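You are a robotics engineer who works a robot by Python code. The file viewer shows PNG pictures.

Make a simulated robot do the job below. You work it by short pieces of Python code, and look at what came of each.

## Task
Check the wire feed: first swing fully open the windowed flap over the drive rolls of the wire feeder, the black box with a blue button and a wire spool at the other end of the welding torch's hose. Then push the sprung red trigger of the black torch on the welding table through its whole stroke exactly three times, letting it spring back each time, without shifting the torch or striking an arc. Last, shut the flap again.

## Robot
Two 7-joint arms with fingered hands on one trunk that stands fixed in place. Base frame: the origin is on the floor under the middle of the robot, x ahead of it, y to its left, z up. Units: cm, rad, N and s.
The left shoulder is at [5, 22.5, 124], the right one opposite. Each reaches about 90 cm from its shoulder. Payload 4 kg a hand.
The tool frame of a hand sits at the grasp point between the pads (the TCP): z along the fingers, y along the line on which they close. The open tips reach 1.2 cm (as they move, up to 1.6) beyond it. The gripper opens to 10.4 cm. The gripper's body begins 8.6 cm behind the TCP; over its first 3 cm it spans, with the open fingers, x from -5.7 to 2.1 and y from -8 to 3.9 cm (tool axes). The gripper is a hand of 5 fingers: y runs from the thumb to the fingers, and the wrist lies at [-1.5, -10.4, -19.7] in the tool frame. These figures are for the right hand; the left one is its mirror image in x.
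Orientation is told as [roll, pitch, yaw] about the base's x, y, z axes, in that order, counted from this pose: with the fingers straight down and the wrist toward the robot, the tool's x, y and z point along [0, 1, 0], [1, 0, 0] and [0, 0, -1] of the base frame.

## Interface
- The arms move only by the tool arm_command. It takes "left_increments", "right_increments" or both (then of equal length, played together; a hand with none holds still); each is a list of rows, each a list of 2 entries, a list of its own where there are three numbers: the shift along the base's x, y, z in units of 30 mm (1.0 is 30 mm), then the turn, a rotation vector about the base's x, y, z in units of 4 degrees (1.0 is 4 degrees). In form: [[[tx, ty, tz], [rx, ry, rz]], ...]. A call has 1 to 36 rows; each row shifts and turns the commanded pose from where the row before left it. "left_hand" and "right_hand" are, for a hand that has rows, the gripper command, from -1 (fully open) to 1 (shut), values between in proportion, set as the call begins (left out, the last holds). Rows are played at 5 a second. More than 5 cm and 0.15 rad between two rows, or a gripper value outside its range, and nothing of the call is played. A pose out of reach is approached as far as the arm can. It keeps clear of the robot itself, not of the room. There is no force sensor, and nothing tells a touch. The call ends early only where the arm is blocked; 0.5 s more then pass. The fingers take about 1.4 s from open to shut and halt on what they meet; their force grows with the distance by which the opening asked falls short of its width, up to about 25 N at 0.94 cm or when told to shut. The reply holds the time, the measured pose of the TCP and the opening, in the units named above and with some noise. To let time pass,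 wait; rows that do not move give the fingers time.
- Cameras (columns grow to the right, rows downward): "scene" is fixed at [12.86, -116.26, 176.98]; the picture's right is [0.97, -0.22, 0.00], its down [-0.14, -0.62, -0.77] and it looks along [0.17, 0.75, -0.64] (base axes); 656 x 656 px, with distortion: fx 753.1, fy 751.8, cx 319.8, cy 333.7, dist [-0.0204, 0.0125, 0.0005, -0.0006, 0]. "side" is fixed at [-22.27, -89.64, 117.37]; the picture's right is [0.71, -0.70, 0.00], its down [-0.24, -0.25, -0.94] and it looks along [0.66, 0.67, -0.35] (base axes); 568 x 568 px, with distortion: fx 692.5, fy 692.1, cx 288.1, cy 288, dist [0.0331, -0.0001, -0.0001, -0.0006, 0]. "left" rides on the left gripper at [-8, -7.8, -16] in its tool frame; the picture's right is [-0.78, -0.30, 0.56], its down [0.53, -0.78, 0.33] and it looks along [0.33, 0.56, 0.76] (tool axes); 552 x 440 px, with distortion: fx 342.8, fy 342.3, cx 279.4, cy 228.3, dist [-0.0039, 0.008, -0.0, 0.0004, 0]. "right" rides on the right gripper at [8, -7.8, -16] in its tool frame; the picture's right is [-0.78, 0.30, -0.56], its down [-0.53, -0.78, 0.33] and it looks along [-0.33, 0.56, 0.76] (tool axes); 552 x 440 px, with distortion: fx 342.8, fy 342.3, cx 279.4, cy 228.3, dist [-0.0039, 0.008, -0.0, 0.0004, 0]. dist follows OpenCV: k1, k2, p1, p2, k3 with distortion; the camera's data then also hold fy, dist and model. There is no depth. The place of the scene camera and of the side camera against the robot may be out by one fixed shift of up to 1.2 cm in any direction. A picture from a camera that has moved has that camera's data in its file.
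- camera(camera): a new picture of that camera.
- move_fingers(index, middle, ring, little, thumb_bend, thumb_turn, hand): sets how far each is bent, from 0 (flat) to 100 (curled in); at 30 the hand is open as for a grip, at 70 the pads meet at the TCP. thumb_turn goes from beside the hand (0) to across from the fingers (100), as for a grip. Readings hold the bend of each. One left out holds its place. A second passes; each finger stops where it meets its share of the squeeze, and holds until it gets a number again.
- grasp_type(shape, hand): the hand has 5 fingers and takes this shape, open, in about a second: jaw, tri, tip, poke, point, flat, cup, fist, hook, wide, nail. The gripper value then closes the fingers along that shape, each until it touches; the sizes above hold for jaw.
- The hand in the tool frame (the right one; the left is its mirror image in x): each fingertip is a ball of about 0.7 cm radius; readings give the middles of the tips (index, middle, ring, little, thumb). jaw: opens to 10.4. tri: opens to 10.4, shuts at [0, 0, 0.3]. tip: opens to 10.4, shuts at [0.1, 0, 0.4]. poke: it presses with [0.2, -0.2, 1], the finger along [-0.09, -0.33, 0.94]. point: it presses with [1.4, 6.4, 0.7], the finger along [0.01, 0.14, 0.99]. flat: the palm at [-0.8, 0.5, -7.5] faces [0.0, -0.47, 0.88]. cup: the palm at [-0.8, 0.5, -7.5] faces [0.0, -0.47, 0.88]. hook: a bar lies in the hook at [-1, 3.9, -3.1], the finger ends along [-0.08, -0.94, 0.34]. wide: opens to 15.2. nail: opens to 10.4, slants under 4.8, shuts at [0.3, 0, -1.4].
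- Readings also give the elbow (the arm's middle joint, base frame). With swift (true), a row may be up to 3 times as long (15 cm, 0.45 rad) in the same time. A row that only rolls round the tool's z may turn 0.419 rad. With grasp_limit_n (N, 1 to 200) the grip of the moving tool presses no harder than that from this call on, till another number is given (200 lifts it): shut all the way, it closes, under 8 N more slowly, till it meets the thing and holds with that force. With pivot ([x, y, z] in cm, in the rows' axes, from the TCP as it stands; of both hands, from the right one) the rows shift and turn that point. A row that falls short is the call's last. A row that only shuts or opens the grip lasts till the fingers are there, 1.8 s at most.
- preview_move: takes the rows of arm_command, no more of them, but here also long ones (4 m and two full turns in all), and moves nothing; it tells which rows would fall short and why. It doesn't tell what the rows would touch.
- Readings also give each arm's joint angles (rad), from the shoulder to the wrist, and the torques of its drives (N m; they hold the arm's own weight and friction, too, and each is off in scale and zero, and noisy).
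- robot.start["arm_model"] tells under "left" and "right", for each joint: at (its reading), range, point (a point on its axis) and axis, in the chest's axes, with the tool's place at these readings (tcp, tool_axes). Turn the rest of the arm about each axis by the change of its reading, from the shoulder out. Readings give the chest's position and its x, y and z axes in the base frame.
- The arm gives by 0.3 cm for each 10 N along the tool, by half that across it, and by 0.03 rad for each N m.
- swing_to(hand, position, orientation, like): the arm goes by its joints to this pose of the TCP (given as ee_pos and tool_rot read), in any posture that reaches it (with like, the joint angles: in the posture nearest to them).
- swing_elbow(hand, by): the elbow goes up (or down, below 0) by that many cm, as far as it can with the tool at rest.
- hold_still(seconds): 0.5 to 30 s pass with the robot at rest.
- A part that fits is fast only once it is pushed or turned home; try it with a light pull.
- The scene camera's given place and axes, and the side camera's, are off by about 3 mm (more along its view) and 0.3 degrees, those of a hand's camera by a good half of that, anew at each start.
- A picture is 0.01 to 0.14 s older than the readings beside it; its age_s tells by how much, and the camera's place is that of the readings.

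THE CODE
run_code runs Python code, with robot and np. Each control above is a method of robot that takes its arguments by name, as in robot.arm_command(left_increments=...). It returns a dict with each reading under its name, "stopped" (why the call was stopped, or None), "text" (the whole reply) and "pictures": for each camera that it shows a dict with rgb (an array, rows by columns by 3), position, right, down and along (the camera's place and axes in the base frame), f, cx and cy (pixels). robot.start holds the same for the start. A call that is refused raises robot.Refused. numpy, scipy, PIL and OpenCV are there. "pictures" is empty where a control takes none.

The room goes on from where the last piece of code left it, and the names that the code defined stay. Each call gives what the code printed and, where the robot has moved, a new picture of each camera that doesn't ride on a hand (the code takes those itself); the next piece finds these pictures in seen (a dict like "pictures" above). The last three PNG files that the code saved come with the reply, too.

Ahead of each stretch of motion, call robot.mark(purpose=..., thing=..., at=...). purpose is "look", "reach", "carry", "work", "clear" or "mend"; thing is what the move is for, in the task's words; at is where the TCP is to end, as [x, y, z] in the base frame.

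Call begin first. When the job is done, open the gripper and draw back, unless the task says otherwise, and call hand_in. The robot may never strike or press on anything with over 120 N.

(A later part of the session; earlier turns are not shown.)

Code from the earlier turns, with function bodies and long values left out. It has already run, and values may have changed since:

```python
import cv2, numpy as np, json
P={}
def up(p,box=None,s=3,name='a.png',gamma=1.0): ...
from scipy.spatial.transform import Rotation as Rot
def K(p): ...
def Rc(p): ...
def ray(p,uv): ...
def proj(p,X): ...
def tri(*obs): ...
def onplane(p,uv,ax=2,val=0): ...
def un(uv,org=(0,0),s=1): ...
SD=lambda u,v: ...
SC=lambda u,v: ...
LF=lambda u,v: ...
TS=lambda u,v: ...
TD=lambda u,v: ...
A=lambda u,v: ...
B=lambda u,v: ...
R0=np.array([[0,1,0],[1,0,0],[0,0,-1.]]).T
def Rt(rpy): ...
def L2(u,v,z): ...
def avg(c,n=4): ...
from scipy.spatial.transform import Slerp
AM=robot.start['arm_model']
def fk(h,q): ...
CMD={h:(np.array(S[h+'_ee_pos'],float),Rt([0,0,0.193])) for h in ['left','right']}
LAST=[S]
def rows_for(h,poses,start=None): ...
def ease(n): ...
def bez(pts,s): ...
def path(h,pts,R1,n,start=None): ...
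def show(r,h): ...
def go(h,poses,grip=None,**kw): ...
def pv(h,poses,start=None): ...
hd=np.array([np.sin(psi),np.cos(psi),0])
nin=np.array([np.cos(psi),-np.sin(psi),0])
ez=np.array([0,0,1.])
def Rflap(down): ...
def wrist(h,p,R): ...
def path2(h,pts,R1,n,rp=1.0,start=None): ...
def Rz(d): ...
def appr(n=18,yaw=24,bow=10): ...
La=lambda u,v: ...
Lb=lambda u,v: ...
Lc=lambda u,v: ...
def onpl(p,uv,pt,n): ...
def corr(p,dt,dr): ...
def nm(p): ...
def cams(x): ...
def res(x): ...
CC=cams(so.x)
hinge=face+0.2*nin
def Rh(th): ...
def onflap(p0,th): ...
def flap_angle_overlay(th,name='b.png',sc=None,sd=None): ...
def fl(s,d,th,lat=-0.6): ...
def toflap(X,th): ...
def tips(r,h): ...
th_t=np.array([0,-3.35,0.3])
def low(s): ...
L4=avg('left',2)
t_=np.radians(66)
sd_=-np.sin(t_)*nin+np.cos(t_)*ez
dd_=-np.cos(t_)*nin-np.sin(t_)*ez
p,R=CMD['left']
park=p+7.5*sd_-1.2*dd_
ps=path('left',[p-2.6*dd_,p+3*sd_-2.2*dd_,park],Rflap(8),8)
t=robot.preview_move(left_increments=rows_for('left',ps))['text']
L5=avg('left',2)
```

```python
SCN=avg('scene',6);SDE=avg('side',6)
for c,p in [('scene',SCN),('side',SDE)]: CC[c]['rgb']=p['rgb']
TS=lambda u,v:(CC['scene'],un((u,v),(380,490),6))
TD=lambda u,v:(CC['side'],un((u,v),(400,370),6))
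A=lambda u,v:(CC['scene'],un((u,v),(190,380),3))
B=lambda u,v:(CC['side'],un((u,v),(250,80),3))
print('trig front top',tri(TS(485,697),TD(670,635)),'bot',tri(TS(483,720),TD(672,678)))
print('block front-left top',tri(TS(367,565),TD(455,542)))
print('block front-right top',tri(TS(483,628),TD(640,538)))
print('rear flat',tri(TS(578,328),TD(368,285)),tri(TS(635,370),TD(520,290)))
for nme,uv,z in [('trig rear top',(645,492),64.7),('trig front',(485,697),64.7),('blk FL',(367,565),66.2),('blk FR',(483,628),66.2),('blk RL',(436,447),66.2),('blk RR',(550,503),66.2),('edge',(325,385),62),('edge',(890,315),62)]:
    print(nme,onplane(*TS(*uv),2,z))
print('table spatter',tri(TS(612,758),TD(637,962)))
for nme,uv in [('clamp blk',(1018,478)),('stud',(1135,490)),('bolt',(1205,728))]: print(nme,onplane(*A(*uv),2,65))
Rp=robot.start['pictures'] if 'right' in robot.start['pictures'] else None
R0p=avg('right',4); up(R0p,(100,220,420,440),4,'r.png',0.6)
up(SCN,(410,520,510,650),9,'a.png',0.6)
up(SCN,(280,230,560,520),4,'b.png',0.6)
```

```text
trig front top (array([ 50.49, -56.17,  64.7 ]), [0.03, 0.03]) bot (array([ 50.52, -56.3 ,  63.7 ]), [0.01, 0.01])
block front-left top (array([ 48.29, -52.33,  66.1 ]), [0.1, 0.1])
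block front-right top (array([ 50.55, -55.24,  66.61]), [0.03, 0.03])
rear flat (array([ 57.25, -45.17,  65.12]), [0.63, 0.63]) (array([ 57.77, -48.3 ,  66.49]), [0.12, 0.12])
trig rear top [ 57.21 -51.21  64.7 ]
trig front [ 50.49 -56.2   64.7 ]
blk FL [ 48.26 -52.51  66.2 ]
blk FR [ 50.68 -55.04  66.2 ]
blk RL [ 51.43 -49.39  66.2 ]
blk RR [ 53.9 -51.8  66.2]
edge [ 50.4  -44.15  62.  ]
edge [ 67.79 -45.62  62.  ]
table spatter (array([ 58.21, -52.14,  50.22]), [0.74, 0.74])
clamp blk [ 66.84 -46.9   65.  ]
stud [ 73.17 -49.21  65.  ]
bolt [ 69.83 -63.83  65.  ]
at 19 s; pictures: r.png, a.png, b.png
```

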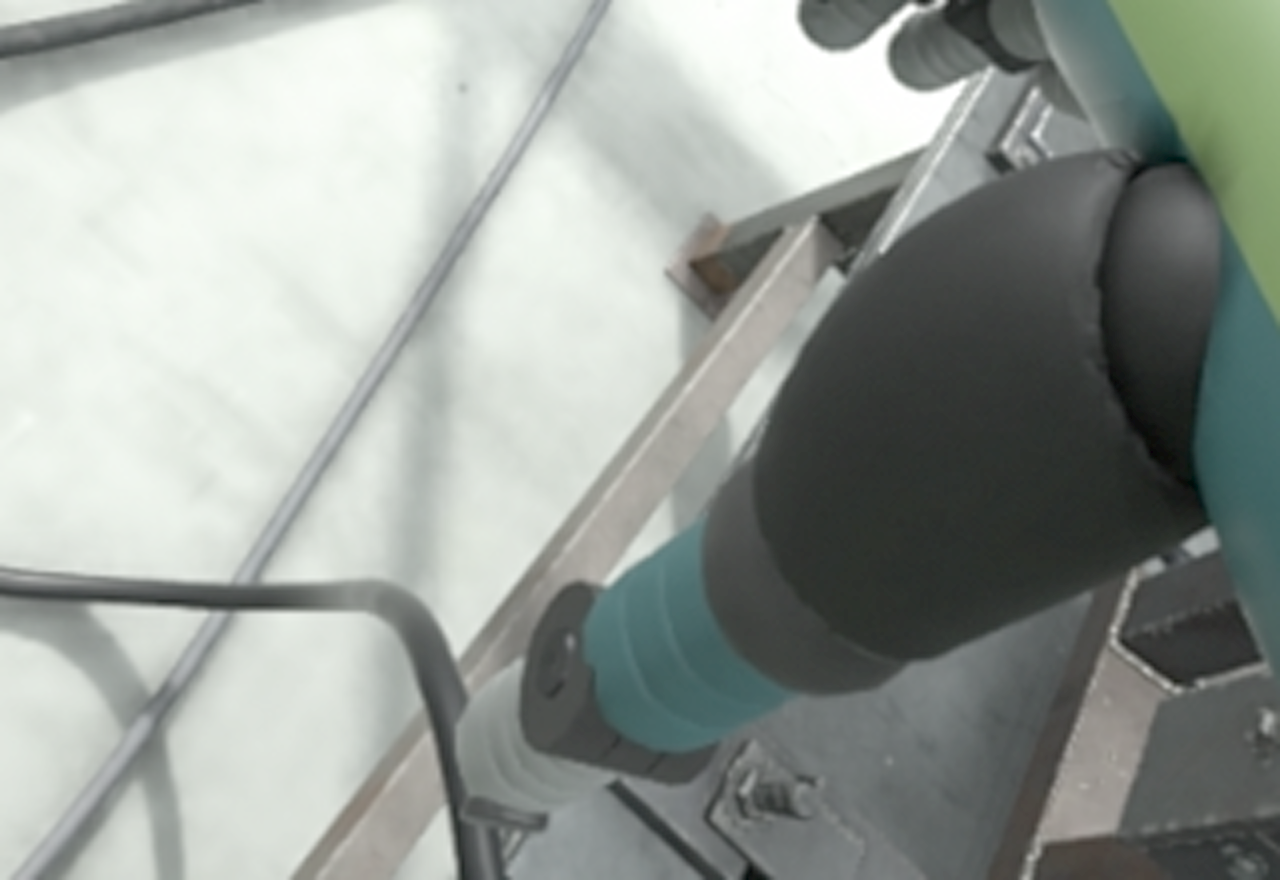

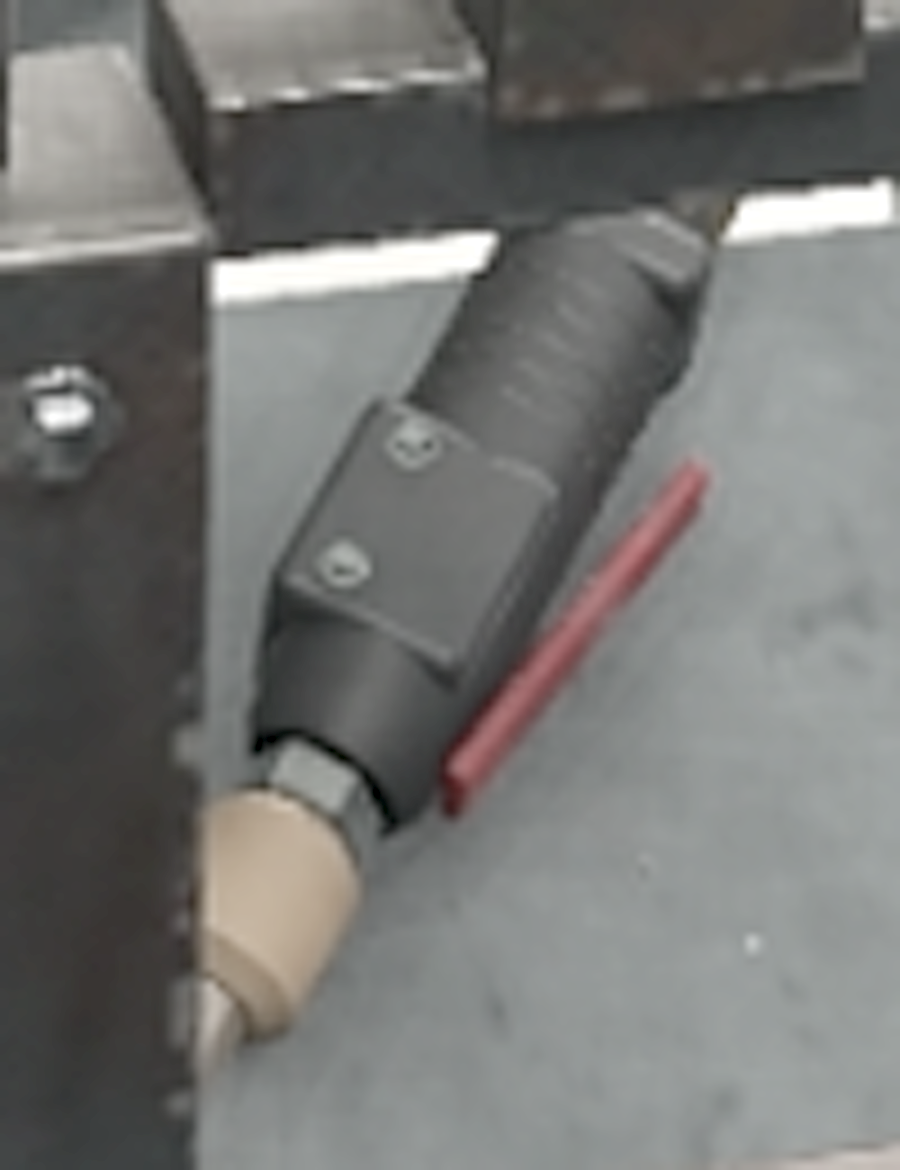

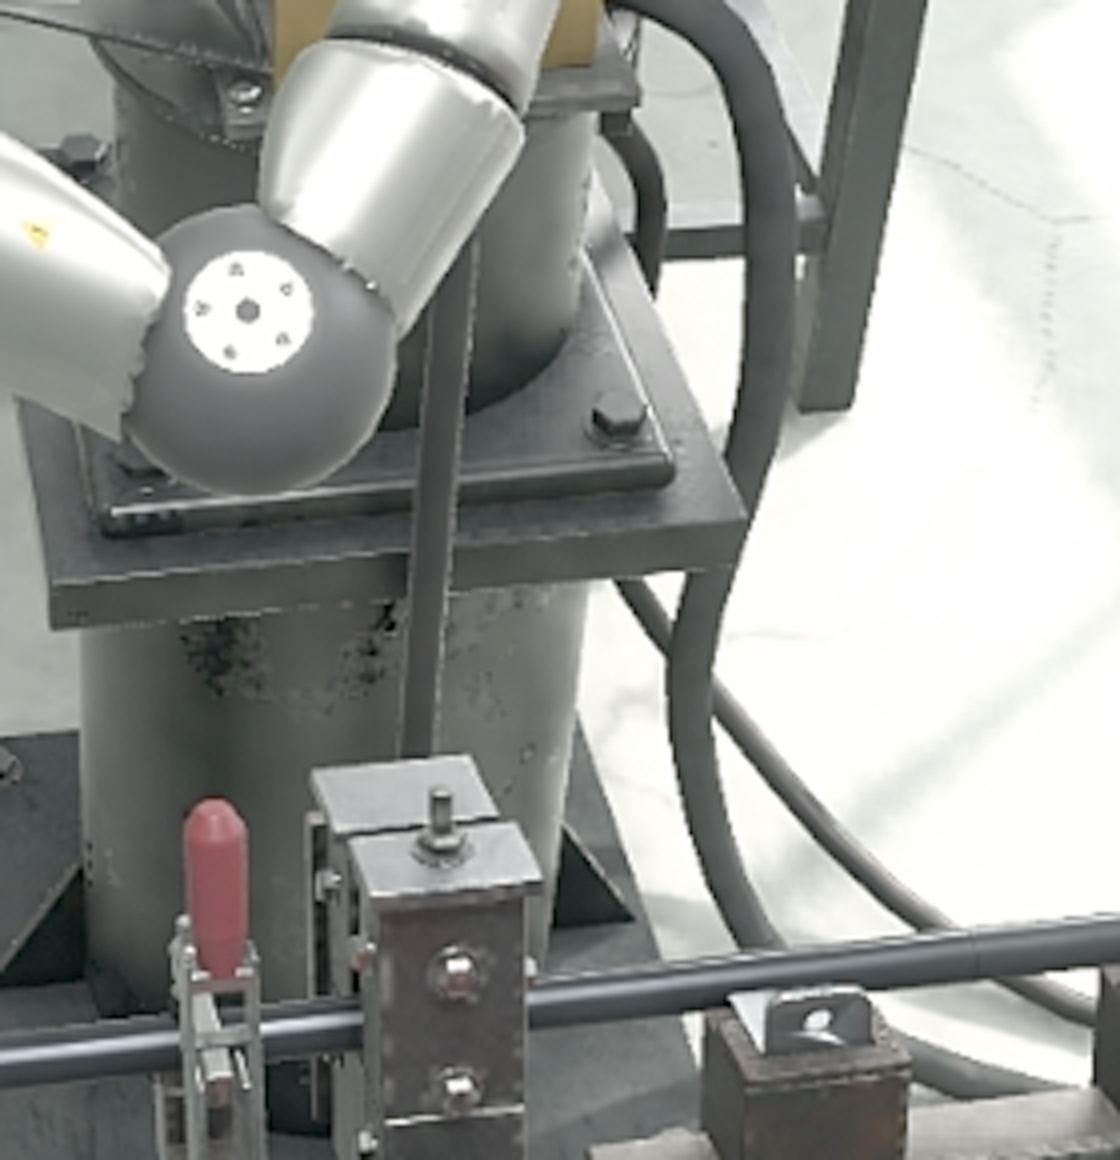

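```python
for nme,uv in [('col top',(413,343)),('col plate top',(413,398)),('col bottom',(440,720)),('step',(480,745)),('step2',(515,768)),('step3',(735,775)),('post',(720,780)),('post low',(810,1350))]:
    print(nme,onplane(*B(*uv),0,34.7))
print('pipe',[onplane(*A(*uv),2,96.5) for uv in [(200,355),(500,322),(800,292),(1330,228)]])
print('pipe tri',tri(A(405,335),B(560,527)),tri(A(90,415),B(140,680)))
print('col2',onplane(*A(1278,52),2,101.9),onplane(*A(1350,97),2,106))
print('beam',tri(A(712,413),B(905,585)), onplane(*A(712,413),2,93),onplane(*A(735,500),2,89))
print('ped corner',tri((CC['scene'],(293,376)),(CC['side'],(131,371))),onplane(CC['scene'],(466,359),2,67))
def ik(h,p,R,q0,n=60,bias=None):
    q=np.array(q0,float)
    for i in range(n):
        t,Rq,pts,ax=fk(h,q)
        e=np.r_[(p-t)/100,Rot.from_matrix(R@Rq.T).as_rotvec()*0.3]
        J=np.vstack([np.cross(ax,t-pts).T/100,ax.T*0.3])
        dq=J.T@np.linalg.solve(J@J.T+1e-5*np.eye(6),e)
        q+=np.clip(dq,-.2,.2)
        if np.linalg.norm(e)<1e-6: break
    return q,np.linalg.norm(e)
# how does the arm pick its elbow? compare with plain pseudo-inverse tracking for the left arm
qs=[[1.08,1.129,-2.114,1.981,1.667,1.684,-0.74],[0.607,1.011,-1.745,1.7,1.246,1.991,-0.717],[0.503,1.052,-1.648,1.761,1.225,1.927,-0.719],[0.311,1.18,-1.583,1.943,1.484,1.553,-0.74],[0.199,1.22,-1.604,1.99,1.288,1.765,-0.768]]
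qs=[[1.293,1.267,-2.45,2.218,1.676,1.686,-0.799]]+qs
for qa,qb in zip(qs[:-1],qs[1:]):
    pa,Ra=fk('left',qa)[:2];pb,Rb=fk('left',qb)[:2];q=qa;sl=Slerp([0,1],Rot.from_matrix([Ra,Rb]))
    for s in np.linspace(0,1,12): q,_=ik('left',pa+(pb-pa)*s,sl(s).as_matrix(),q)
    print(q.round(2),qb,fk('left',q)[2][3].round(1),fk('left',qb)[2][3].round(1))
```

```text
col top [ 34.7  -46.53 101.81]
col plate top [ 34.7  -46.65  99.91]
col bottom [ 34.7  -48.57  88.46]
step [ 34.7  -50.34  88.04]
step2 [ 34.7  -51.85  87.64]
step3 [ 34.7  -60.04  90.03]
post [ 34.7  -59.55  89.7 ]
post low [ 34.7  -64.92  70.68]
pipe [array([ 19.15, -52.17,  96.5 ]), array([ 32.62, -53.33,  96.5 ]), array([ 46.42, -54.7 ,  96.5 ]), array([ 72.16, -56.64,  96.5 ])]
pipe tri (array([ 27.88, -56.48,  99.56]), [0.84, 0.84]) (array([ 13.84, -54.54,  97.35]), [0.38, 0.38])
col2 [ 71.69 -50.06 101.9 ] [ 70.17 -56.93 106.  ]
beam (array([ 40.49, -61.11,  95.98]), [1.07, 1.07]) [ 41.47 -57.78  93.  ] [ 42.25 -59.86  89.  ]
ped corner (array([35.09,  7.35, 61.76]), [0.01, 0.01]) [72.5  -1.29 67.  ]
[ 1.26  1.07 -2.35  1.98  1.73  1.79 -0.73] [1.08, 1.129, -2.114, 1.981, 1.667, 1.684, -0.74] [ 21.8  52.5 117.1] [ 19.1  53.4 115.4]
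[ 0.87  0.96 -2.11  1.7   1.36  2.15 -0.77] [0.607, 1.011, -1.745, 1.7, 1.246, 1.991, -0.717] [ 20.8  50.1 109.4] [ 16.3  51.1 107.2]
[ 0.59  1.05 -1.76  1.76  1.25  1.97 -0.74] [0.503, 1.052, -1.648, 1.761, 1.225, 1.927, -0.719] [ 15.4  51.8 107.9] [ 14.1  51.9 107.3]
[ 0.44  1.18 -1.74  1.94  1.52  1.61 -0.74] [0.311, 1.18, -1.583, 1.943, 1.484, 1.553, -0.74] [ 11.3  54.  110.1] [  9.6  54.1 109.6]
[ 0.22  1.22 -1.63  1.99  1.29  1.77 -0.77] [0.199, 1.22, -1.604, 1.99, 1.288, 1.765, -0.768] [  7.9  54.7 110.4] [  7.7  54.7 110.4]
at 19 s; pictures: none, as the robot has not moved
```

```python
BOX={'col1':([34.2,-62,87.5],[40.5,-46.3,107]),'clamp':([25,-61,95],[31,-49,113]),'pipe':([12,-57,94],[76,-51,100]),'beam':([41,-64,88],[76,-54,101]),'col2':([69.5,-62,87],[78,-49,107]),
'arm':([10,-63,62],[25,-52,98]),'post':([34.5,-70,62],[41,-59.5,92]),'table':([14,-120,0],[130,-42,62]),'blk':([66.5,-66,62],[77,-45,69]),'ped':([34,3,0],[76,50,66]),'hose':([50,0,0],[58,16,98]),'feeder':([48,14,60],[95,45,130])}
def dbox(X,b): return np.linalg.norm(np.maximum(np.maximum(np.array(b[0])-X,X-np.array(b[1])),0),axis=-1)
def spheres(h,q):
    t,R,pts,ax=fk(h,q); sg=1 if h=='right' else -1
    out=[]
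    for a,b,ra,rb,nme in [(pts[1],pts[3],5.5,5,'upper'),(pts[3],pts[5],5,4.3,'fore'),(pts[5],t+R@[-1.5*sg,-3,-10],4.5,4.3,'wrist'),(t+R@[-1.5*sg,-3,-10],t+R@[-1.5*sg,3.5,-7],4.3,4.3,'palm'),(t+R@[5*sg,-8.5,-17],t+R@[8*sg,-7.8,-16],3,3,'cam')]:
        for s in np.linspace(0,1,8): out.append((a+(b-a)*s,ra+(rb-ra)*s,nme))
    return out
def clear(h,q):
    sp=spheres(h,q);X=np.array([s[0] for s in sp]);r=np.array([s[1] for s in sp]);best=(99,)
    for k,b in BOX.items():
        d=dbox(X,b)-r
        if k=='table': d=d+3*np.array([s[2]=='palm' for s in sp])
        i=d.argmin()
        if d[i]<best[0]: best=(round(float(d[i]),1),k,sp[i][2])
    return best
ta=np.array([0.71,0.704,0]);ta/=np.linalg.norm(ta);tb=np.array([ta[1],-ta[0],0]);tc=np.array([51.07,-52.2,64.2])
def Rtorch(tilt,lean=0,yaw=0):
    R=np.array([ta,tb,-ez]).T
    return Rz(yaw)@Rot.from_rotvec(-ta*np.radians(lean)).as_matrix()@Rot.from_rotvec(tb*np.radians(-tilt)).as_matrix()@R
print(Rtorch(20).round(2), Rtorch(0,10).round(2))
def family(h,p,R,q0,steps=40,ds=0.06):
    q,e=ik(h,p,R,q0,300); out=[q]
    for sg in [1,-1]:
        qq=q.copy();prev=None
        for i in range(steps):
            t,Rq,pts,ax=fk(h,qq);J=np.vstack([np.cross(ax,t-pts).T/100,ax.T*0.3]);n=np.linalg.svd(J)[2][-1]
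            n=n*sg*np.sign(n[2]) if prev is None else n*np.sign(n@prev)
            prev=n;qq,_=ik(h,p,R,qq+ds*n)
            out=out+[qq] if sg>0 else [qq]+out
    return out,e
qR0=np.array(LAST[0]['right_joint angles']);rng=np.array(AM['right']['range'])
G0=tc+3.5*ta+0.9*tb
for tilt in [0,10,20]:
    fam,e=family('right',G0,Rtorch(tilt),[0.8,0.2,0,1,0,0,0],steps=24,ds=0.15)
    print('tilt',tilt,'err',e,'wrist',wrist('right',G0,Rtorch(tilt)).round(1))
    for q in fam[::3]:
        print('  ',q.round(2),'ok' if np.all((q>rng[:,0])&(q<rng[:,1])) else 'XX',fk('right',q)[2][3].round(0),clear('right',q))
```

```text
[[ 0.67  0.7  -0.24]
 [ 0.66 -0.71 -0.24]
 [-0.34 -0.   -0.94]] [[ 0.71  0.69  0.12]
 [ 0.7  -0.7  -0.12]
 [ 0.    0.17 -0.98]]
tilt 0 err 8.538000658431224e-08 wrist [ 45.8 -44.   83.9]
   [ 0.93  0.85 -1.83  1.03  0.5  -0.64  1.89] ok [ 24. -47. 109.] (-4.0, 'col1', 'fore')
   [ 0.74  0.86 -1.47  1.03  0.43 -0.7   1.71] ok [ 22. -48. 106.] (-3.9, 'col1', 'fore')
   [ 0.57  0.82 -1.12  1.03  0.34 -0.75  1.53] ok [ 19. -47. 103.] (-3.6, 'col1', 'fore')
   [ 0.42  0.75 -0.77  1.03  0.24 -0.79  1.33] ok [ 17. -45. 100.] (-2.7, 'col1', 'fore')
   [ 0.31  0.62 -0.43  1.03  0.13 -0.81  1.12] ok [ 15. -42.  97.] (-1.7, 'col1', 'fore')
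   [ 0.26  0.47 -0.11  1.03 -0.01 -0.83  0.89] ok [ 15. -38.  94.] (-0.5, 'col1', 'fore')
   [ 0.27  0.3   0.2   1.03 -0.14 -0.81  0.64] ok [ 16. -33.  92.] (0.2, 'col1', 'fore')
   [ 0.33  0.14  0.5   1.03 -0.28 -0.77  0.39] ok [ 18. -28.  92.] (0.9, 'col1', 'fore')
   [ 0.43  0.01  0.81  1.03 -0.4  -0.71  0.14] ok [ 21. -24.  93.] (1.5, 'col1', 'fore')
   [ 0.57 -0.09  1.12  1.03 -0.5  -0.64 -0.11] ok [ 25. -21.  95.] (1.9, 'col1', 'fore')
   [ 0.72 -0.14  1.43  1.03 -0.57 -0.55 -0.37] ok [ 28. -20.  98.] (2.2, 'col1', 'fore')
   [ 0.87 -0.13  1.73  1.03 -0.6  -0.46 -0.64] ok [ 32. -20. 101.] (2.3, 'col1', 'wrist')
   [ 1.01 -0.09  2.01  1.03 -0.58 -0.37 -0.95] ok [ 34. -21. 105.] (2.3, 'col1', 'fore')
   [ 1.12 -0.03  2.24  1.03 -0.48 -0.31 -1.3 ] ok [ 36. -23. 108.] (2.1, 'col1', 'fore')
   [ 1.19  0.04  2.43  1.03 -0.32 -0.26 -1.65] ok [ 37. -25. 110.] (2.0, 'col1', 'fore')
   [ 1.24  0.11  2.59  1.03 -0.13 -0.24 -2.02] XX [ 37. -28. 111.] (1.8, 'col1', 'fore')
   [ 1.28  0.19  2.73  1.03  0.08 -0.24 -2.38] XX [ 37. -30. 113.] (1.5, 'col1', 'fore')
tilt 10 err 2.4200305498733588e-09 wrist [ 48.2 -41.6  83.9]
   [ 0.93  0.78 -1.79  0.97  0.57 -0.81  1.7 ] ok [ 26. -46. 108.] (-2.3, 'col1', 'fore')
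   [ 0.76  0.78 -1.43  0.97  0.44 -0.87  1.55] ok [ 23. -46. 105.] (-2.3, 'col1', 'fore')
   [ 0.59  0.74 -1.07  0.97  0.3  -0.92  1.4 ] ok [ 21. -45. 102.] (-1.4, 'col1', 'fore')
   [ 0.46  0.66 -0.72  0.97  0.14 -0.95  1.22] ok [ 19. -43.  99.] (-0.4, 'col1', 'fore')
   [ 0.37  0.54 -0.39  0.97 -0.03 -0.96  1.04] ok [ 18. -40.  96.] (0.7, 'col1', 'fore')
   [ 0.33  0.39 -0.07  0.97 -0.21 -0.94  0.84] ok [ 17. -36.  94.] (2.0, 'col1', 'fore')
   [ 0.34  0.23  0.25  0.97 -0.4  -0.89  0.63] ok [ 18. -31.  93.] (3.1, 'col1', 'fore')
   [ 0.41  0.08  0.56  0.97 -0.58 -0.8   0.43] ok [ 20. -26.  93.] (3.8, 'col1', 'fore')
   [ 0.51 -0.04  0.87  0.97 -0.75 -0.7   0.24] ok [ 23. -23.  94.] (4.4, 'col1', 'fore')
   [ 0.64 -0.12  1.19  0.97 -0.9  -0.58  0.05] ok [ 27. -20.  97.] (4.8, 'col1', 'fore')
   [ 0.8  -0.16  1.52  0.97 -1.03 -0.44 -0.14] ok [ 30. -19. 100.] (5.1, 'col1', 'fore')
   [ 0.95 -0.14  1.84  0.97 -1.14 -0.3  -0.35] ok [ 33. -20. 103.] (5.2, 'col1', 'wrist')
   [ 1.08 -0.08  2.13  0.97 -1.15 -0.16 -0.62] ok [ 35. -21. 107.] (5.2, 'col1', 'fore')
   [ 1.14 -0.03  2.3   0.97 -0.97 -0.09 -0.96] ok [ 36. -23. 108.] (5.1, 'col1', 'fore')
   [ 1.17 -0.01  2.37  0.97 -0.69 -0.06 -1.31] ok [ 37. -24. 109.] (5.1, 'col1', 'fore')
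   [ 1.18  0.    2.41  0.97 -0.39 -0.05 -1.64] ok [ 37. -24. 109.] (5.1, 'col1', 'fore')
   [ 1.19  0.02  2.44  0.97 -0.09 -0.04 -1.97] ok [ 37. -24. 110.] (5.0, 'col1', 'fore')
tilt 20 err 5.5901939858392854e-08 wrist [ 50.7 -39.2  83.2]
   [ 0.9   0.68 -1.72  0.86  0.59 -0.96  1.54] ok [ 27. -43. 106.] (-0.4, 'col1', 'fore')
   [ 0.76  0.68 -1.37  0.86  0.4  -1.02  1.41] ok [ 25. -43. 104.] (0.1, 'col1', 'fore')
   [ 0.62  0.63 -1.02  0.86  0.21 -1.06  1.27] ok [ 23. -42. 101.] (0.9, 'col1', 'fore')
   [ 0.51  0.55 -0.67  0.86  0.   -1.07  1.12] ok [ 21. -40.  98.] (2.1, 'col1', 'fore')
   [ 0.43  0.44 -0.34  0.86 -0.21 -1.05  0.96] ok [ 20. -37.  96.] (3.5, 'col1', 'fore')
   [ 0.41  0.3  -0.02  0.86 -0.44 -1.01  0.8 ] ok [ 20. -33.  94.] (4.6, 'col1', 'fore')
   [ 0.43  0.16  0.3   0.86 -0.67 -0.93  0.64] ok [ 21. -29.  93.] (5.1, 'blk', 'palm')
   [ 0.49  0.03  0.61  0.86 -0.9  -0.82  0.51] ok [ 23. -25.  94.] (5.1, 'blk', 'palm')
   [ 0.59 -0.07  0.93  0.86 -1.13 -0.7   0.39] ok [ 25. -22.  96.] (5.1, 'blk', 'palm')
   [ 0.71 -0.13  1.25  0.86 -1.36 -0.56  0.31] ok [ 28. -20.  98.] (5.1, 'blk', 'palm')
   [ 0.83 -0.15  1.56  0.86 -1.63 -0.43  0.29] ok [ 31. -19. 101.] (5.1, 'blk', 'palm')
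   [ 0.95 -0.14  1.82  0.86 -1.95 -0.31  0.36] ok [ 33. -20. 103.] (5.1, 'blk', 'palm')
   [ 1.02 -0.11  2.02  0.86 -2.29 -0.24  0.53] ok [ 34. -20. 105.] (5.1, 'blk', 'palm')
   [ 1.08 -0.08  2.16  0.86 -2.65 -0.2   0.76] ok [ 35. -21. 106.] (5.1, 'blk', 'palm')
   [ 1.11 -0.05  2.26  0.86 -3.   -0.18  1.01] XX [ 36. -22. 107.] (5.1, 'blk', 'palm')
   [ 1.15 -0.02  2.37  0.86 -3.35 -0.18  1.27] XX [ 36. -23. 108.] (5.1, 'blk', 'palm')
   [ 1.18  0.01  2.48  0.86 -3.7  -0.2   1.52] XX [ 37. -24. 109.] (5.1, 'blk', 'palm')
at 19 s; pictures: none, as the robot has not moved
```

```python
mid=rng.mean(1);span=rng[:,1]-rng[:,0]
cost=lambda q:np.sum(((q-mid)/span)**2)
for h,q in [('right',qR0),('left',np.array(AM['left']['at'])),('left',np.array(LAST[0]['left_joint angles']))]:
    p,R=fk(h,q)[:2];fam,e=family(h,p,R,q,20,0.05);c=[cost(x) for x in fam];print(h,q.round(2),fam[int(np.argmin(c))].round(2))
for tilt,lean,yaw in [(20,0,-8),(20,8,-8),(25,5,-8),(30,0,-8),(30,5,-8),(30,8,-8),(25,8,-12),(35,5,-8),(20,12,-8)]:
    R=Rtorch(tilt,lean,yaw)
    fam,e=family('right',G0,R,[0.5,0.5,-0.6,0.9,0,-1,1.1],steps=10,ds=0.2)
    c=[cost(x) for x in fam];qb=fam[int(np.argmin(c))]
    w=wrist('right',G0,R)
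    print((tilt,lean,yaw),'w',w.round(1),np.linalg.norm(w-[5,-22.5,124]).round(1),'best',qb.round(2),fk('right',qb)[2][3].round(0),clear('right',qb),'worst',min(clear('right',x) for x in fam))
```

```text
right [ 1.26  0.63 -0.82  1.69  0.95 -1.62  0.58] [ 1.32  0.67 -0.92  1.69  1.01 -1.56  0.61]
left [ 1.69  1.16 -1.16  2.23  1.31 -1.73  1.16] [ 1.34  1.05 -0.74  2.23  1.21 -1.92  1.1 ]
left [ 0.2   1.22 -1.6   1.99  1.29  1.76 -0.77] [-0.4   1.14 -0.87  1.99  1.14  1.53 -0.68]
(20, 0, -8) w [ 52.2 -38.9  83.2] 64.5 best [ 0.51  0.44 -0.44  0.77 -0.16 -1.13  1.11] [ 22. -37.  97.] (3.8, 'col1', 'fore') worst (0.8, 'col1', 'fore')
(20, 8, -8) w [ 50.7 -36.8  81.6] 64.0 best [ 0.46  0.43 -0.47  0.82 -0.32 -1.13  1.26] [ 21. -36.  96.] (5.2, 'col1', 'fore') worst (1.5, 'col1', 'fore')
(25, 5, -8) w [ 52.6 -36.6  81.7] 65.2 best [ 0.52  0.35 -0.35  0.7  -0.41 -1.14  1.13] [ 23. -34.  96.] (5.3, 'blk', 'palm') worst (2.8, 'col1', 'fore')
(30, 0, -8) w [ 54.8 -36.9  82. ] 66.7 best [ 0.63  0.32 -0.37  0.52 -0.38 -1.15  1.04] [ 26. -33.  98.] (4.4, 'blk', 'palm') worst (4.4, 'blk', 'palm')
(30, 5, -8) w [ 53.9 -35.7  81. ] 66.4 best [ 0.59  0.31 -0.39  0.56 -0.45 -1.16  1.14] [ 25. -33.  97.] (4.8, 'blk', 'palm') worst (4.8, 'blk', 'palm')
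(30, 8, -8) w [ 53.4 -35.   80.4] 66.3 best [ 0.58  0.31 -0.42  0.58 -0.49 -1.17  1.2 ] [ 25. -32.  97.] (5.1, 'blk', 'palm') worst (5.1, 'blk', 'palm')
(25, 8, -12) w [ 53.1 -35.8  81.1] 65.8 best [ 0.55  0.32 -0.36  0.64 -0.47 -1.17  1.24] [ 24. -33.  96.] (5.7, 'blk', 'palm') worst (4.0, 'col1', 'fore')
(35, 5, -8) w [ 55.2 -34.9  80.2] 67.7 best [ 0.7   0.25 -0.44  0.33 -0.5  -1.13  1.17] [ 28. -30.  99.] (4.3, 'blk', 'palm') worst (4.3, 'blk', 'palm')
(20, 12, -8) w [ 50.  -35.9  80.6] 63.9 best [ 0.42  0.37 -0.35  0.82 -0.5  -1.11  1.29] [ 20. -35.  95.] (6.4, 'blk', 'palm') worst (2.0, 'col1', 'fore')
at 19 s; pictures: none, as the robot has not moved
```

```python
RG=Rtorch(24,8,-8)
hov=G0+np.array([1.5,4.5,9.5])
fam,e=family('right',hov,RG,[0.5,0.35,-0.3,1.1,-0.4,-1.2,1.1],steps=8,ds=0.15)
for q in fam[::2]:
    cl=[clear('right',qR0+(q-qR0)*s) for s in np.linspace(0,1,21)]
    print(q.round(2),fk('right',q)[2][3].round(0),clear('right',q),min(cl),np.argmin([c[0] for c in cl]))
print('start',clear('right',qR0))
def sim(h,ps,q,drift=0):
    out=[]
    for p,R in ps:
        q,_=ik(h,p,R,q)
        if drift:
            t,Rq,pts,ax=fk(h,q);J=np.vstack([np.cross(ax,t-pts).T/100,ax.T*0.3]);n=np.linalg.svd(J)[2][-1]
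            q,_=ik(h,p,R,q-drift*n*(n@(2*(q-mid)/span**2)))
        out.append(q)
    return out
ps=path('right',[[61,-17,92],[58,-28,77],hov],RG,20)
for d in [0,1]:
    for (p,R),q in list(zip(ps,sim('right',ps,qR0,d)))[1::2]: print(d,p.round(0),q.round(2),fk('right',q)[2][3].round(0),clear('right',q))
```

```text
[ 0.73  0.66 -1.12  1.14  0.18 -1.5   1.44] [ 25. -43. 103.] (1.3, 'clamp', 'upper') (1.3, 'clamp', 'upper') 10
[ 0.63  0.61 -0.91  1.14  0.04 -1.51  1.34] [ 23. -41. 101.] (2.8, 'clamp', 'upper') (1.4, 'col1', 'upper') 8
[ 0.55  0.55 -0.7   1.14 -0.12 -1.51  1.23] [ 22. -40.  99.] (4.7, 'col1', 'fore') (1.6, 'col1', 'upper') 7
[ 0.48  0.46 -0.5   1.14 -0.27 -1.49  1.12] [ 21. -37.  97.] (5.5, 'beam', 'palm') (2.0, 'col1', 'upper') 6
[ 0.43  0.36 -0.3   1.14 -0.43 -1.45  1.02] [ 21. -34.  95.] (5.5, 'beam', 'palm') (2.4, 'col1', 'upper') 5
[ 0.41  0.25 -0.11  1.14 -0.6  -1.39  0.91] [ 20. -31.  94.] (5.5, 'beam', 'palm') (2.9, 'col1', 'upper') 5
[ 0.41  0.13  0.07  1.14 -0.76 -1.31  0.81] [ 21. -27.  93.] (5.5, 'beam', 'palm') (2.3, 'col2', 'palm') 17
[ 0.43  0.02  0.26  1.14 -0.92 -1.22  0.73] [ 21. -24.  93.] (5.5, 'beam', 'palm') (1.4, 'col2', 'palm') 16
[ 0.47 -0.09  0.45  1.14 -1.07 -1.12  0.66] [ 22. -20.  94.] (5.5, 'beam', 'palm') (0.1, 'col2', 'palm') 16
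start (3.2, 'clamp', 'upper')
0 [ 62. -18. 111.] [ 1.21  0.64 -0.86  1.73  0.87 -1.61  0.65] [ 33. -42. 115.] (2.4, 'clamp', 'upper')
0 [ 62. -18. 106.] [ 1.13  0.64 -0.92  1.76  0.75 -1.59  0.76] [ 32. -42. 113.] (1.9, 'clamp', 'upper')
0 [ 61. -19.  99.] [ 1.04  0.64 -0.99  1.76  0.6  -1.58  0.89] [ 31. -42. 110.] (1.4, 'col1', 'upper')
0 [ 60. -21.  93.] [ 0.95  0.64 -1.05  1.73  0.46 -1.58  1.02] [ 29. -42. 108.] (1.6, 'col1', 'upper')
0 [ 59. -25.  87.] [ 0.87  0.64 -1.1   1.65  0.34 -1.58  1.14] [ 28. -42. 106.] (1.9, 'clamp', 'upper')
0 [ 58. -29.  82.] [ 0.8   0.65 -1.12  1.55  0.26 -1.57  1.25] [ 27. -42. 105.] (1.9, 'clamp', 'upper')
0 [ 57. -34.  78.] [ 0.76  0.65 -1.13  1.43  0.21 -1.56  1.33] [ 26. -42. 104.] (1.7, 'clamp', 'upper')
0 [ 57. -39.  76.] [ 0.74  0.66 -1.12  1.32  0.18 -1.54  1.38] [ 25. -42. 103.] (1.5, 'clamp', 'upper')
0 [ 56. -43.  74.] [ 0.73  0.66 -1.12  1.21  0.17 -1.52  1.42] [ 25. -43. 103.] (1.4, 'clamp', 'upper')
0 [ 56. -46.  74.] [ 0.73  0.66 -1.11  1.14  0.17 -1.51  1.43] [ 25. -43. 103.] (1.4, 'clamp', 'upper')
1 [ 62. -18. 111.] [ 1.22  0.64 -0.88  1.73  0.88 -1.6   0.66] [ 33. -42. 115.] (2.3, 'clamp', 'upper')
1 [ 62. -18. 106.] [ 1.14  0.65 -0.94  1.76  0.76 -1.58  0.77] [ 32. -42. 113.] (1.7, 'clamp', 'upper')
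1 [ 61. -19.  99.] [ 1.04  0.64 -0.99  1.76  0.6  -1.58  0.89] [ 31. -42. 110.] (1.4, 'col1', 'upper')
1 [ 60. -21.  93.] [ 0.93  0.63 -1.02  1.73  0.44 -1.59  1.  ] [ 29. -42. 107.] (1.8, 'col1', 'upper')
1 [ 59. -25.  87.] [ 0.82  0.62 -1.03  1.65  0.3  -1.59  1.1 ] [ 27. -41. 105.] (2.5, 'clamp', 'upper')
1 [ 58. -29.  82.] [ 0.73  0.61 -1.    1.55  0.18 -1.59  1.17] [ 25. -41. 103.] (2.8, 'clamp', 'upper')
1 [ 57. -34.  78.] [ 0.66  0.6  -0.95  1.43  0.1  -1.57  1.23] [ 24. -41. 101.] (3.1, 'clamp', 'upper')
1 [ 57. -39.  76.] [ 0.61  0.59 -0.89  1.32  0.03 -1.55  1.26] [ 23. -41. 100.] (3.4, 'clamp', 'upper')
1 [ 56. -43.  74.] [ 0.59  0.58 -0.83  1.21 -0.02 -1.53  1.27] [ 23. -41. 100.] (3.7, 'clamp', 'upper')
1 [ 56. -46.  74.] [ 0.58  0.57 -0.78  1.14 -0.06 -1.51  1.27] [ 23. -40. 100.] (4.0, 'clamp', 'upper')
at 19 s; pictures: none, as the robot has not moved
```

```python
for midp in [np.array([54,-35,76.]),np.array([53,-38,75.])]:
  fam,e=family('right',midp,RG,[0.4,0.2,-0.1,1.4,-0.6,-1.4,0.9],steps=4,ds=0.15)
  for q in fam[::2]:
    cl=[clear('right',qR0+(q-qR0)*s) for s in np.linspace(0,1,21)]
    print(midp,q.round(2),fk('right',q)[2][3].round(0),clear('right',q),min(cl),np.argmin([c[0] for c in cl]),[c[0] for c in cl[::2]])
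q=fam[4]
for s in np.linspace(0,1,6): print(fk('right',qR0+(q-qR0)*s)[0].round(0),fk('right',qR0+(q-qR0)*s)[2][3].round(0))
def camat(h,p,R):
    sg=1 if h=='right' else -1
    c=dict(P[h]);c['position']=p+R@np.array([8*sg,-7.8,-16])
    M=np.array([[-0.78,0.30*sg,-0.56*sg],[-0.53*sg,-0.78,0.33],[-0.33*sg,0.56,0.76]])
    c['right'],c['down'],c['along']=[R@m for m in M];return c
for p in [np.array([53,-38,75.]),hov,G0]:
    print(proj(camat('right',p,RG),[[57.2,-51.2,64.7],[50.5,-56.2,64.7],[51.4,-49.4,66.2],[58,-46,66]]).round(0).tolist())
```

```text
[ 54. -35.  76.] [ 0.44  0.32 -0.53  1.33 -0.39 -1.73  1.14] [ 21. -33.  94.] (11.9, 'clamp', 'upper') (2.6, 'col1', 'upper') 5 [3.2, 3.3, 2.8, 2.7, 3.6, 4.9, 6.4, 8.0, 9.4, 10.5, 11.9]
[ 54. -35.  76.] [ 0.39  0.21 -0.35  1.33 -0.56 -1.67  1.02] [ 20. -29.  93.] (14.0, 'pipe', 'palm') (3.1, 'col1', 'upper') 4 [3.2, 3.6, 3.1, 3.4, 4.7, 6.3, 8.1, 10.1, 11.9, 12.6, 14.0]
[ 54. -35.  76.] [ 0.35  0.09 -0.18  1.33 -0.73 -1.59  0.92] [ 19. -25.  92.] (14.0, 'pipe', 'palm') (3.2, 'clamp', 'upper') 0 [3.2, 3.9, 3.5, 4.2, 6.0, 8.0, 10.1, 12.5, 12.4, 12.4, 14.0]
[ 54. -35.  76.] [ 0.34 -0.03 -0.01  1.33 -0.89 -1.49  0.82] [ 19. -21.  92.] (14.0, 'pipe', 'palm') (3.2, 'clamp', 'upper') 0 [3.2, 4.1, 4.0, 5.3, 7.4, 9.7, 12.3, 13.5, 12.0, 12.0, 14.0]
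[ 54. -35.  76.] [ 0.35 -0.16  0.16  1.33 -1.04 -1.38  0.75] [ 19. -17.  92.] (14.0, 'pipe', 'palm') (3.2, 'clamp', 'upper') 0 [3.2, 4.4, 4.6, 6.4, 8.9, 11.6, 14.5, 13.0, 11.4, 11.5, 14.0]
[ 53. -38.  75.] [ 0.4   0.37 -0.5   1.34 -0.37 -1.68  1.14] [ 19. -34.  94.] (10.6, 'clamp', 'upper') (2.3, 'col1', 'upper') 5 [3.2, 3.1, 2.6, 2.3, 3.2, 4.5, 6.0, 7.2, 8.1, 9.2, 10.6]
[ 53. -38.  75.] [ 0.35  0.26 -0.33  1.34 -0.53 -1.62  1.02] [ 18. -31.  93.] (11.6, 'beam', 'palm') (2.7, 'col1', 'upper') 5 [3.2, 3.4, 2.8, 3.0, 4.3, 5.8, 7.6, 9.3, 10.7, 11.0, 11.6]
[ 53. -38.  75.] [ 0.32  0.14 -0.15  1.34 -0.69 -1.55  0.91] [ 18. -27.  92.] (11.6, 'beam', 'palm') (3.2, 'clamp', 'upper') 0 [3.2, 3.7, 3.2, 3.9, 5.5, 7.4, 9.5, 11.5, 10.5, 10.7, 11.6]
[ 53. -38.  75.] [ 0.31  0.01  0.02  1.34 -0.85 -1.45  0.81] [ 18. -23.  91.] (11.6, 'beam', 'palm') (3.2, 'clamp', 'upper') 0 [3.2, 4.0, 3.7, 4.9, 6.9, 9.1, 11.6, 11.6, 10.1, 10.2, 11.6]
[ 53. -38.  75.] [ 0.32 -0.12  0.19  1.34 -1.   -1.34  0.73] [ 18. -19.  92.] (11.6, 'beam', 'palm') (3.2, 'clamp', 'upper') 0 [3.2, 4.2, 4.3, 6.0, 8.4, 10.9, 13.7, 11.2, 9.4, 9.7, 11.6]
[ 62. -18. 114.] [ 33. -42. 117.]
[ 66. -20. 109.] [ 33. -39. 111.]
[ 68. -24. 102.] [ 31. -36. 105.]
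[ 67. -29.  93.] [ 28. -33. 100.]
[ 62. -34.  84.] [ 23. -30.  95.]
[ 53. -38.  75.] [ 18. -27.  92.]
[[234.0, 213.0], [274.0, 260.0], [254.0, 270.0], [210.0, 213.0]]
[[203.0, 260.0], [257.0, 309.0], [227.0, 336.0], [165.0, 271.0]]
[[272.0, 235.0], [330.0, 307.0], [312.0, 345.0], [236.0, 243.0]]
at 19 s; pictures: none, as the robot has not moved
```

```python
midp=np.array([53.5,-38.5,75.])
qm,_=ik('right',midp,RG,[0.33,0.17,-0.2,1.34,-0.65,-1.57,0.94]);print(qm.round(2))
rpy=Rot.from_matrix(RG@R0.T).as_euler('xyz');print(rpy)
robot.mark(purpose='reach',thing='red trigger of the torch',at=list(map(float,midp)))
r=robot.swing_to(hand='right',position=list(map(float,midp)),orientation=list(map(float,rpy)),like=list(map(float,qm)))
CMD['right']=(midp,RG);show(r,'right');print(clear('right',r['right_joint angles']))
RA=avg('right',4);up(RA,None,2,'r.png',0.7);up(RA,(160,160,340,340),6,'a.png',0.6)
```

```text
[ 0.34  0.18 -0.19  1.32 -0.64 -1.56  0.94]
[-0.41887902 -0.13962634 -0.92926776]
t 21.8 stopped None pos [53.58, -38.45, 74.95] cmd [ 53.5 -38.5  75. ] rot err [ 0.2 -0.   0. ] gap 10.36
  q [0.335, 0.166, -0.175, 1.325, -0.658, -1.548, 0.923] tau [14.27, 2.74, 1.94, 6.06, -0.93, 0.31, -0.07] elbow [17.93, -27.99, 92.13]
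  bend [30.0, 30.0, 30.0, 30.0, 30.0, 97.0] tips [[0.64, 5.76, 0.3], [-1.15, 5.86, 0.4], [-2.78, 5.93, -0.01], [-4.3, 5.75, -1.87], [0.02, -5.93, 0.19]]
(11.1, 'beam', 'palm')
at 22 s; pictures: scene, side, r.png, a.png
```

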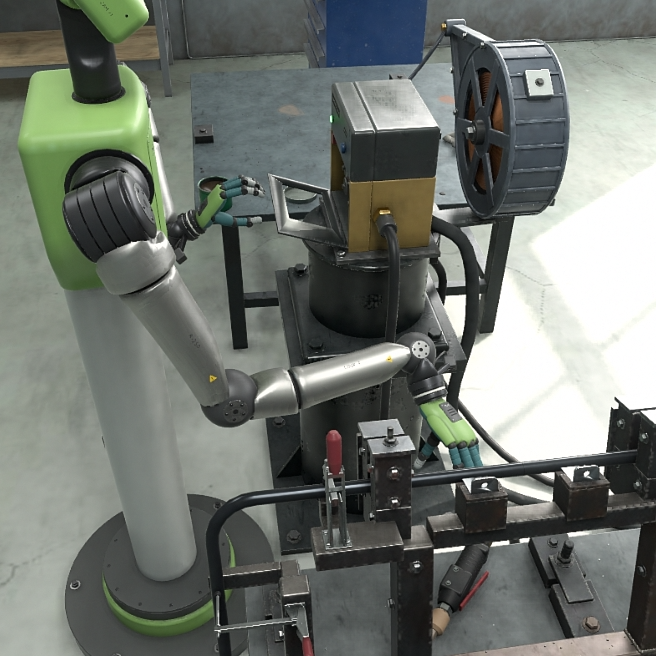

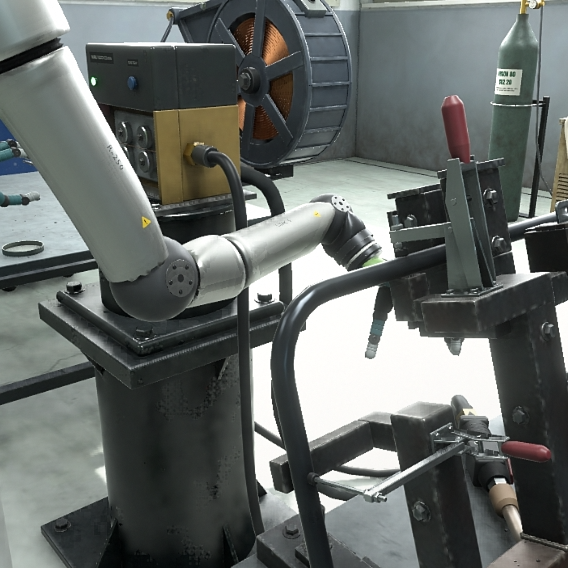

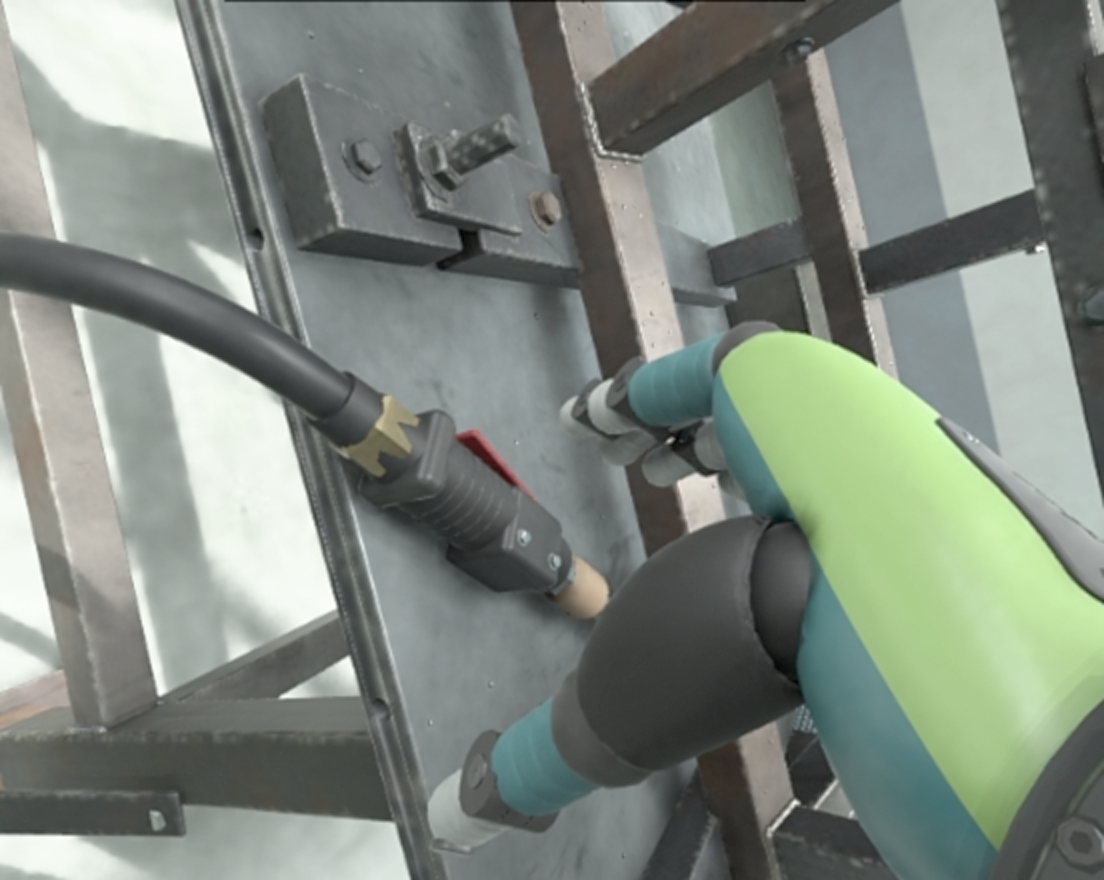

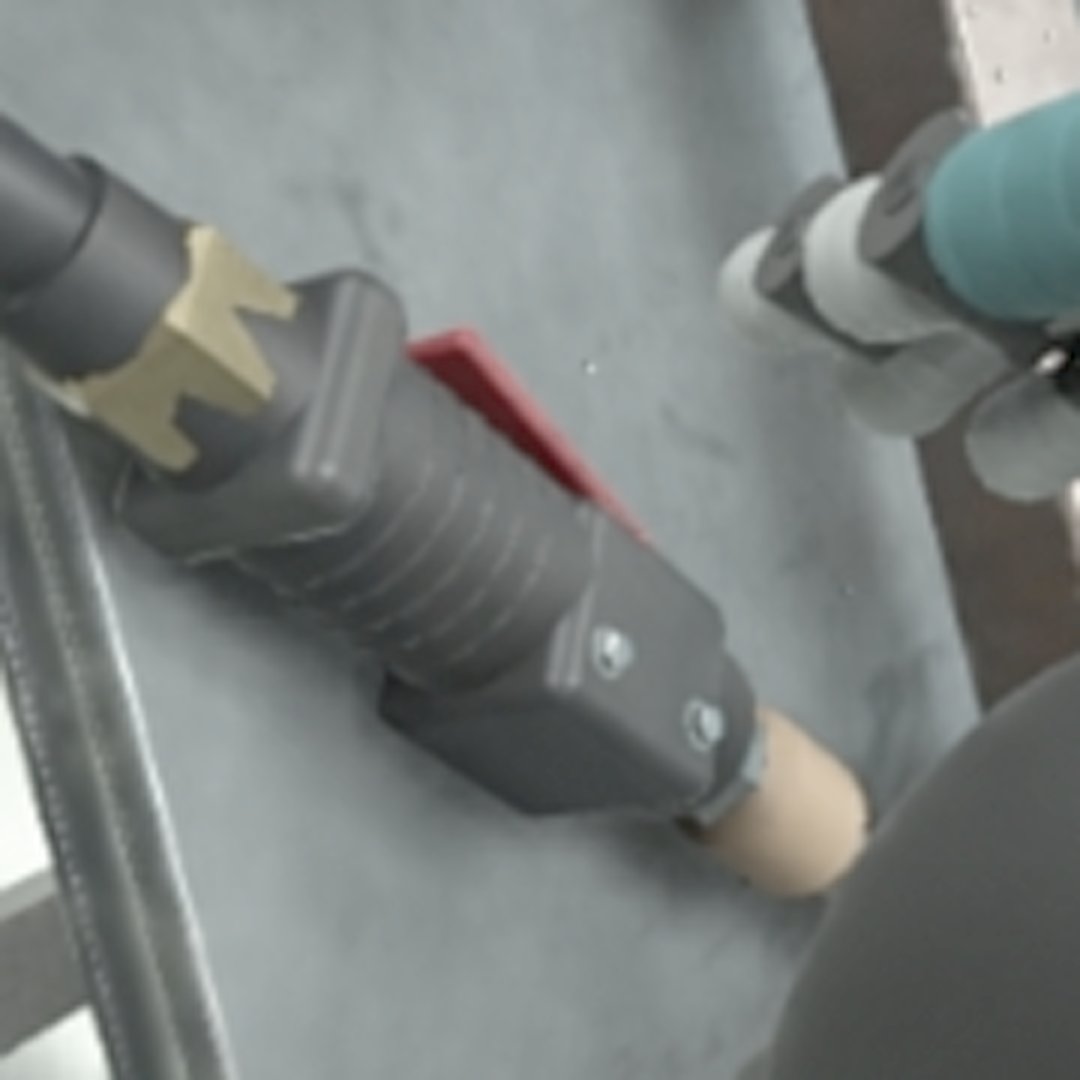

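```python
S9=lambda u,v:(CC['scene'],un((u,v),(410,520),9))
R6=lambda u,v:(RA,un((u,v),(160,160),6))
def tl(X): v=np.array(X)-tc; return np.array([v@ta,v@tb,X[2]]).round(2)
for nme,a,b in [('screw rear',(412,440),(611,650)),('screw front',(342,565),(703,723)),('trig rear top',(697,465),(466,333)),('RL',(382,402),(565,683)),('RR',(555,488),(597,508)),('FR',(455,668),(720,618)),('FL',(279,572),(705,790)),('spatter',(752,942),(849,589)),('spatter?',(752,942),(591,367)),('smudge',(828,622),(345,200))]:
    X,e=tri(S9(*a),R6(*b));print(nme,X,e,tl(X))
print('stud top',tri(A(1136,487),(RA,un((510,130),(0,0),2))),'bolt',tri(A(1206,726),(RA,un((548,209),(0,0),2))))
print('blk corner',tri(A(1020,475),(RA,un((336,230),(0,0),2))))
for uv in [(591,367),(849,589),(530,812),(381,712)]: print(uv,onplane(*R6(*uv),2,62),tl(onplane(*R6(*uv),2,62)))
print(onplane(*S9(752,942),2,62),onplane(*S9(645,865),2,62))
```

```text
screw rear [ 51.61 -50.68  66.75] [0.17, 0.17] [ 1.45 -0.7  66.75]
screw front [ 49.46 -52.85  66.71] [0.19, 0.19] [-1.6  -0.67 66.71]
trig rear top [ 57.21 -51.48  65.26] [0.2, 0.2] [ 4.87  3.81 65.26]
RL [ 51.47 -49.6   66.43] [0.18, 0.18] [ 2.11 -1.56 66.43]
RR [ 53.85 -52.03  66.46] [0.07, 0.07] [ 2.09  1.84 66.46]
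FR [ 50.79 -55.08  66.36] [0.12, 0.12] [-2.23  1.85 66.36]
FL [ 48.34 -52.61  66.5 ] [0.17, 0.17] [-2.23 -1.63 66.5 ]
spatter [ 51.63 -61.02  66.83] [2.04, 2.04] [-5.81  6.66 66.83]
spatter? [ 55.42 -59.4   62.53] [0.19, 0.19] [-1.98  8.18 62.53]
smudge [ 59.79 -53.41  62.13] [0.43, 0.43] [ 5.34  7.   62.13]
stud top (array([ 70.13, -52.68,  71.2 ]), [0.1, 0.1]) bolt (array([ 69.15, -64.51,  66.69]), [0.06, 0.06])
blk corner (array([ 67.33, -46.58,  64.83]), [0.19, 0.19])
(591, 367) [ 55.51 -60.36  62.  ] [-2.59  8.92 62.  ]
(849, 589) [ 47.54 -69.26  62.  ] [-14.52   9.63  62.  ]
(530, 812) [ 48.14 -53.64  62.  ] [-3.09 -1.04 62.  ]
(381, 712) [ 51.42 -50.42  62.  ] [ 1.5  -1.02 62.  ]
[ 55.42 -59.11  62.  ] [ 54.1  -57.25  62.  ]
at 22 s; pictures: none, as the robot has not moved
```

```python
TF=np.array([ta,tb,ez])
print((TF@RG).round(3))
def tw(a,b,z): return np.array([*(tc+a*ta+b*tb)[:2],z])
for nme,v in [('index',[0.6,4.4,0.4]),('middle',[-1.1,4.4,0.4]),('ring',[-2.75,4.5,0]),('thumb',[0,-4.5,0.3])]: print(nme,(TF@RG@v).round(2))
G=tw(4.3,1.0,64.2)
hv=G-5.0*RG[:,2]
ps=path('right',[[54.5,-44,74.5],hv-2.5*RG[:,2],hv],RG,9)
for (p,R),q in zip(ps,sim('right',ps,np.array(LAST[0]['right_joint angles']),1)): print(tl(p),tl(p+R@[0.6,4.5,0.4]),tl(p+R@[0,-4.5,0.3]),clear('right',q))
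t=robot.preview_move(right_increments=rows_for('right',ps))['text']; print(t[:80])
```

```text
[[ 0.897 -0.138 -0.42 ]
 [ 0.183  0.981  0.069]
 [-0.403  0.139 -0.905]]
index [-0.24  4.45  0.01]
middle [-1.76  4.14  0.69]
ring [-3.09  3.91  1.73]
thumb [ 0.49 -4.39 -0.9 ]
[10.82 -7.18 74.88] [10.57 -2.63 74.9 ] [ 11.31 -11.57  73.98] (10.3, 'beam', 'palm')
[10.03 -5.87 74.55] [ 9.78 -1.32 74.57] [ 10.52 -10.27  73.65] (9.1, 'beam', 'palm')
[ 9.19 -4.32 73.94] [ 8.94  0.23 73.96] [ 9.68 -8.71 73.04] (7.9, 'beam', 'palm')
[ 8.43 -2.74 73.05] [ 8.18  1.81 73.07] [ 8.92 -7.14 72.15] (7.1, 'beam', 'palm')
[ 7.8  -1.36 71.97] [ 7.55  3.19 71.99] [ 8.29 -5.76 71.07] (6.9, 'beam', 'palm')
[ 7.29 -0.33 70.87] [ 7.04  4.22 70.89] [ 7.79 -4.72 69.97] (7.1, 'beam', 'palm')
[ 6.89  0.3  69.89] [ 6.64  4.85 69.91] [ 7.39 -4.09 68.99] (7.0, 'blk', 'palm')
[ 6.59  0.58 69.15] [ 6.34  5.13 69.17] [ 7.09 -3.81 68.25] (6.5, 'blk', 'palm')
[ 6.4   0.65 68.72] [ 6.15  5.2  68.75] [ 6.9  -3.74 67.83] (6.2, 'blk', 'palm')
every row is in reach
right fingertips at the last pose, as now bent (base frame
at 22 s; pictures: scene, side
```

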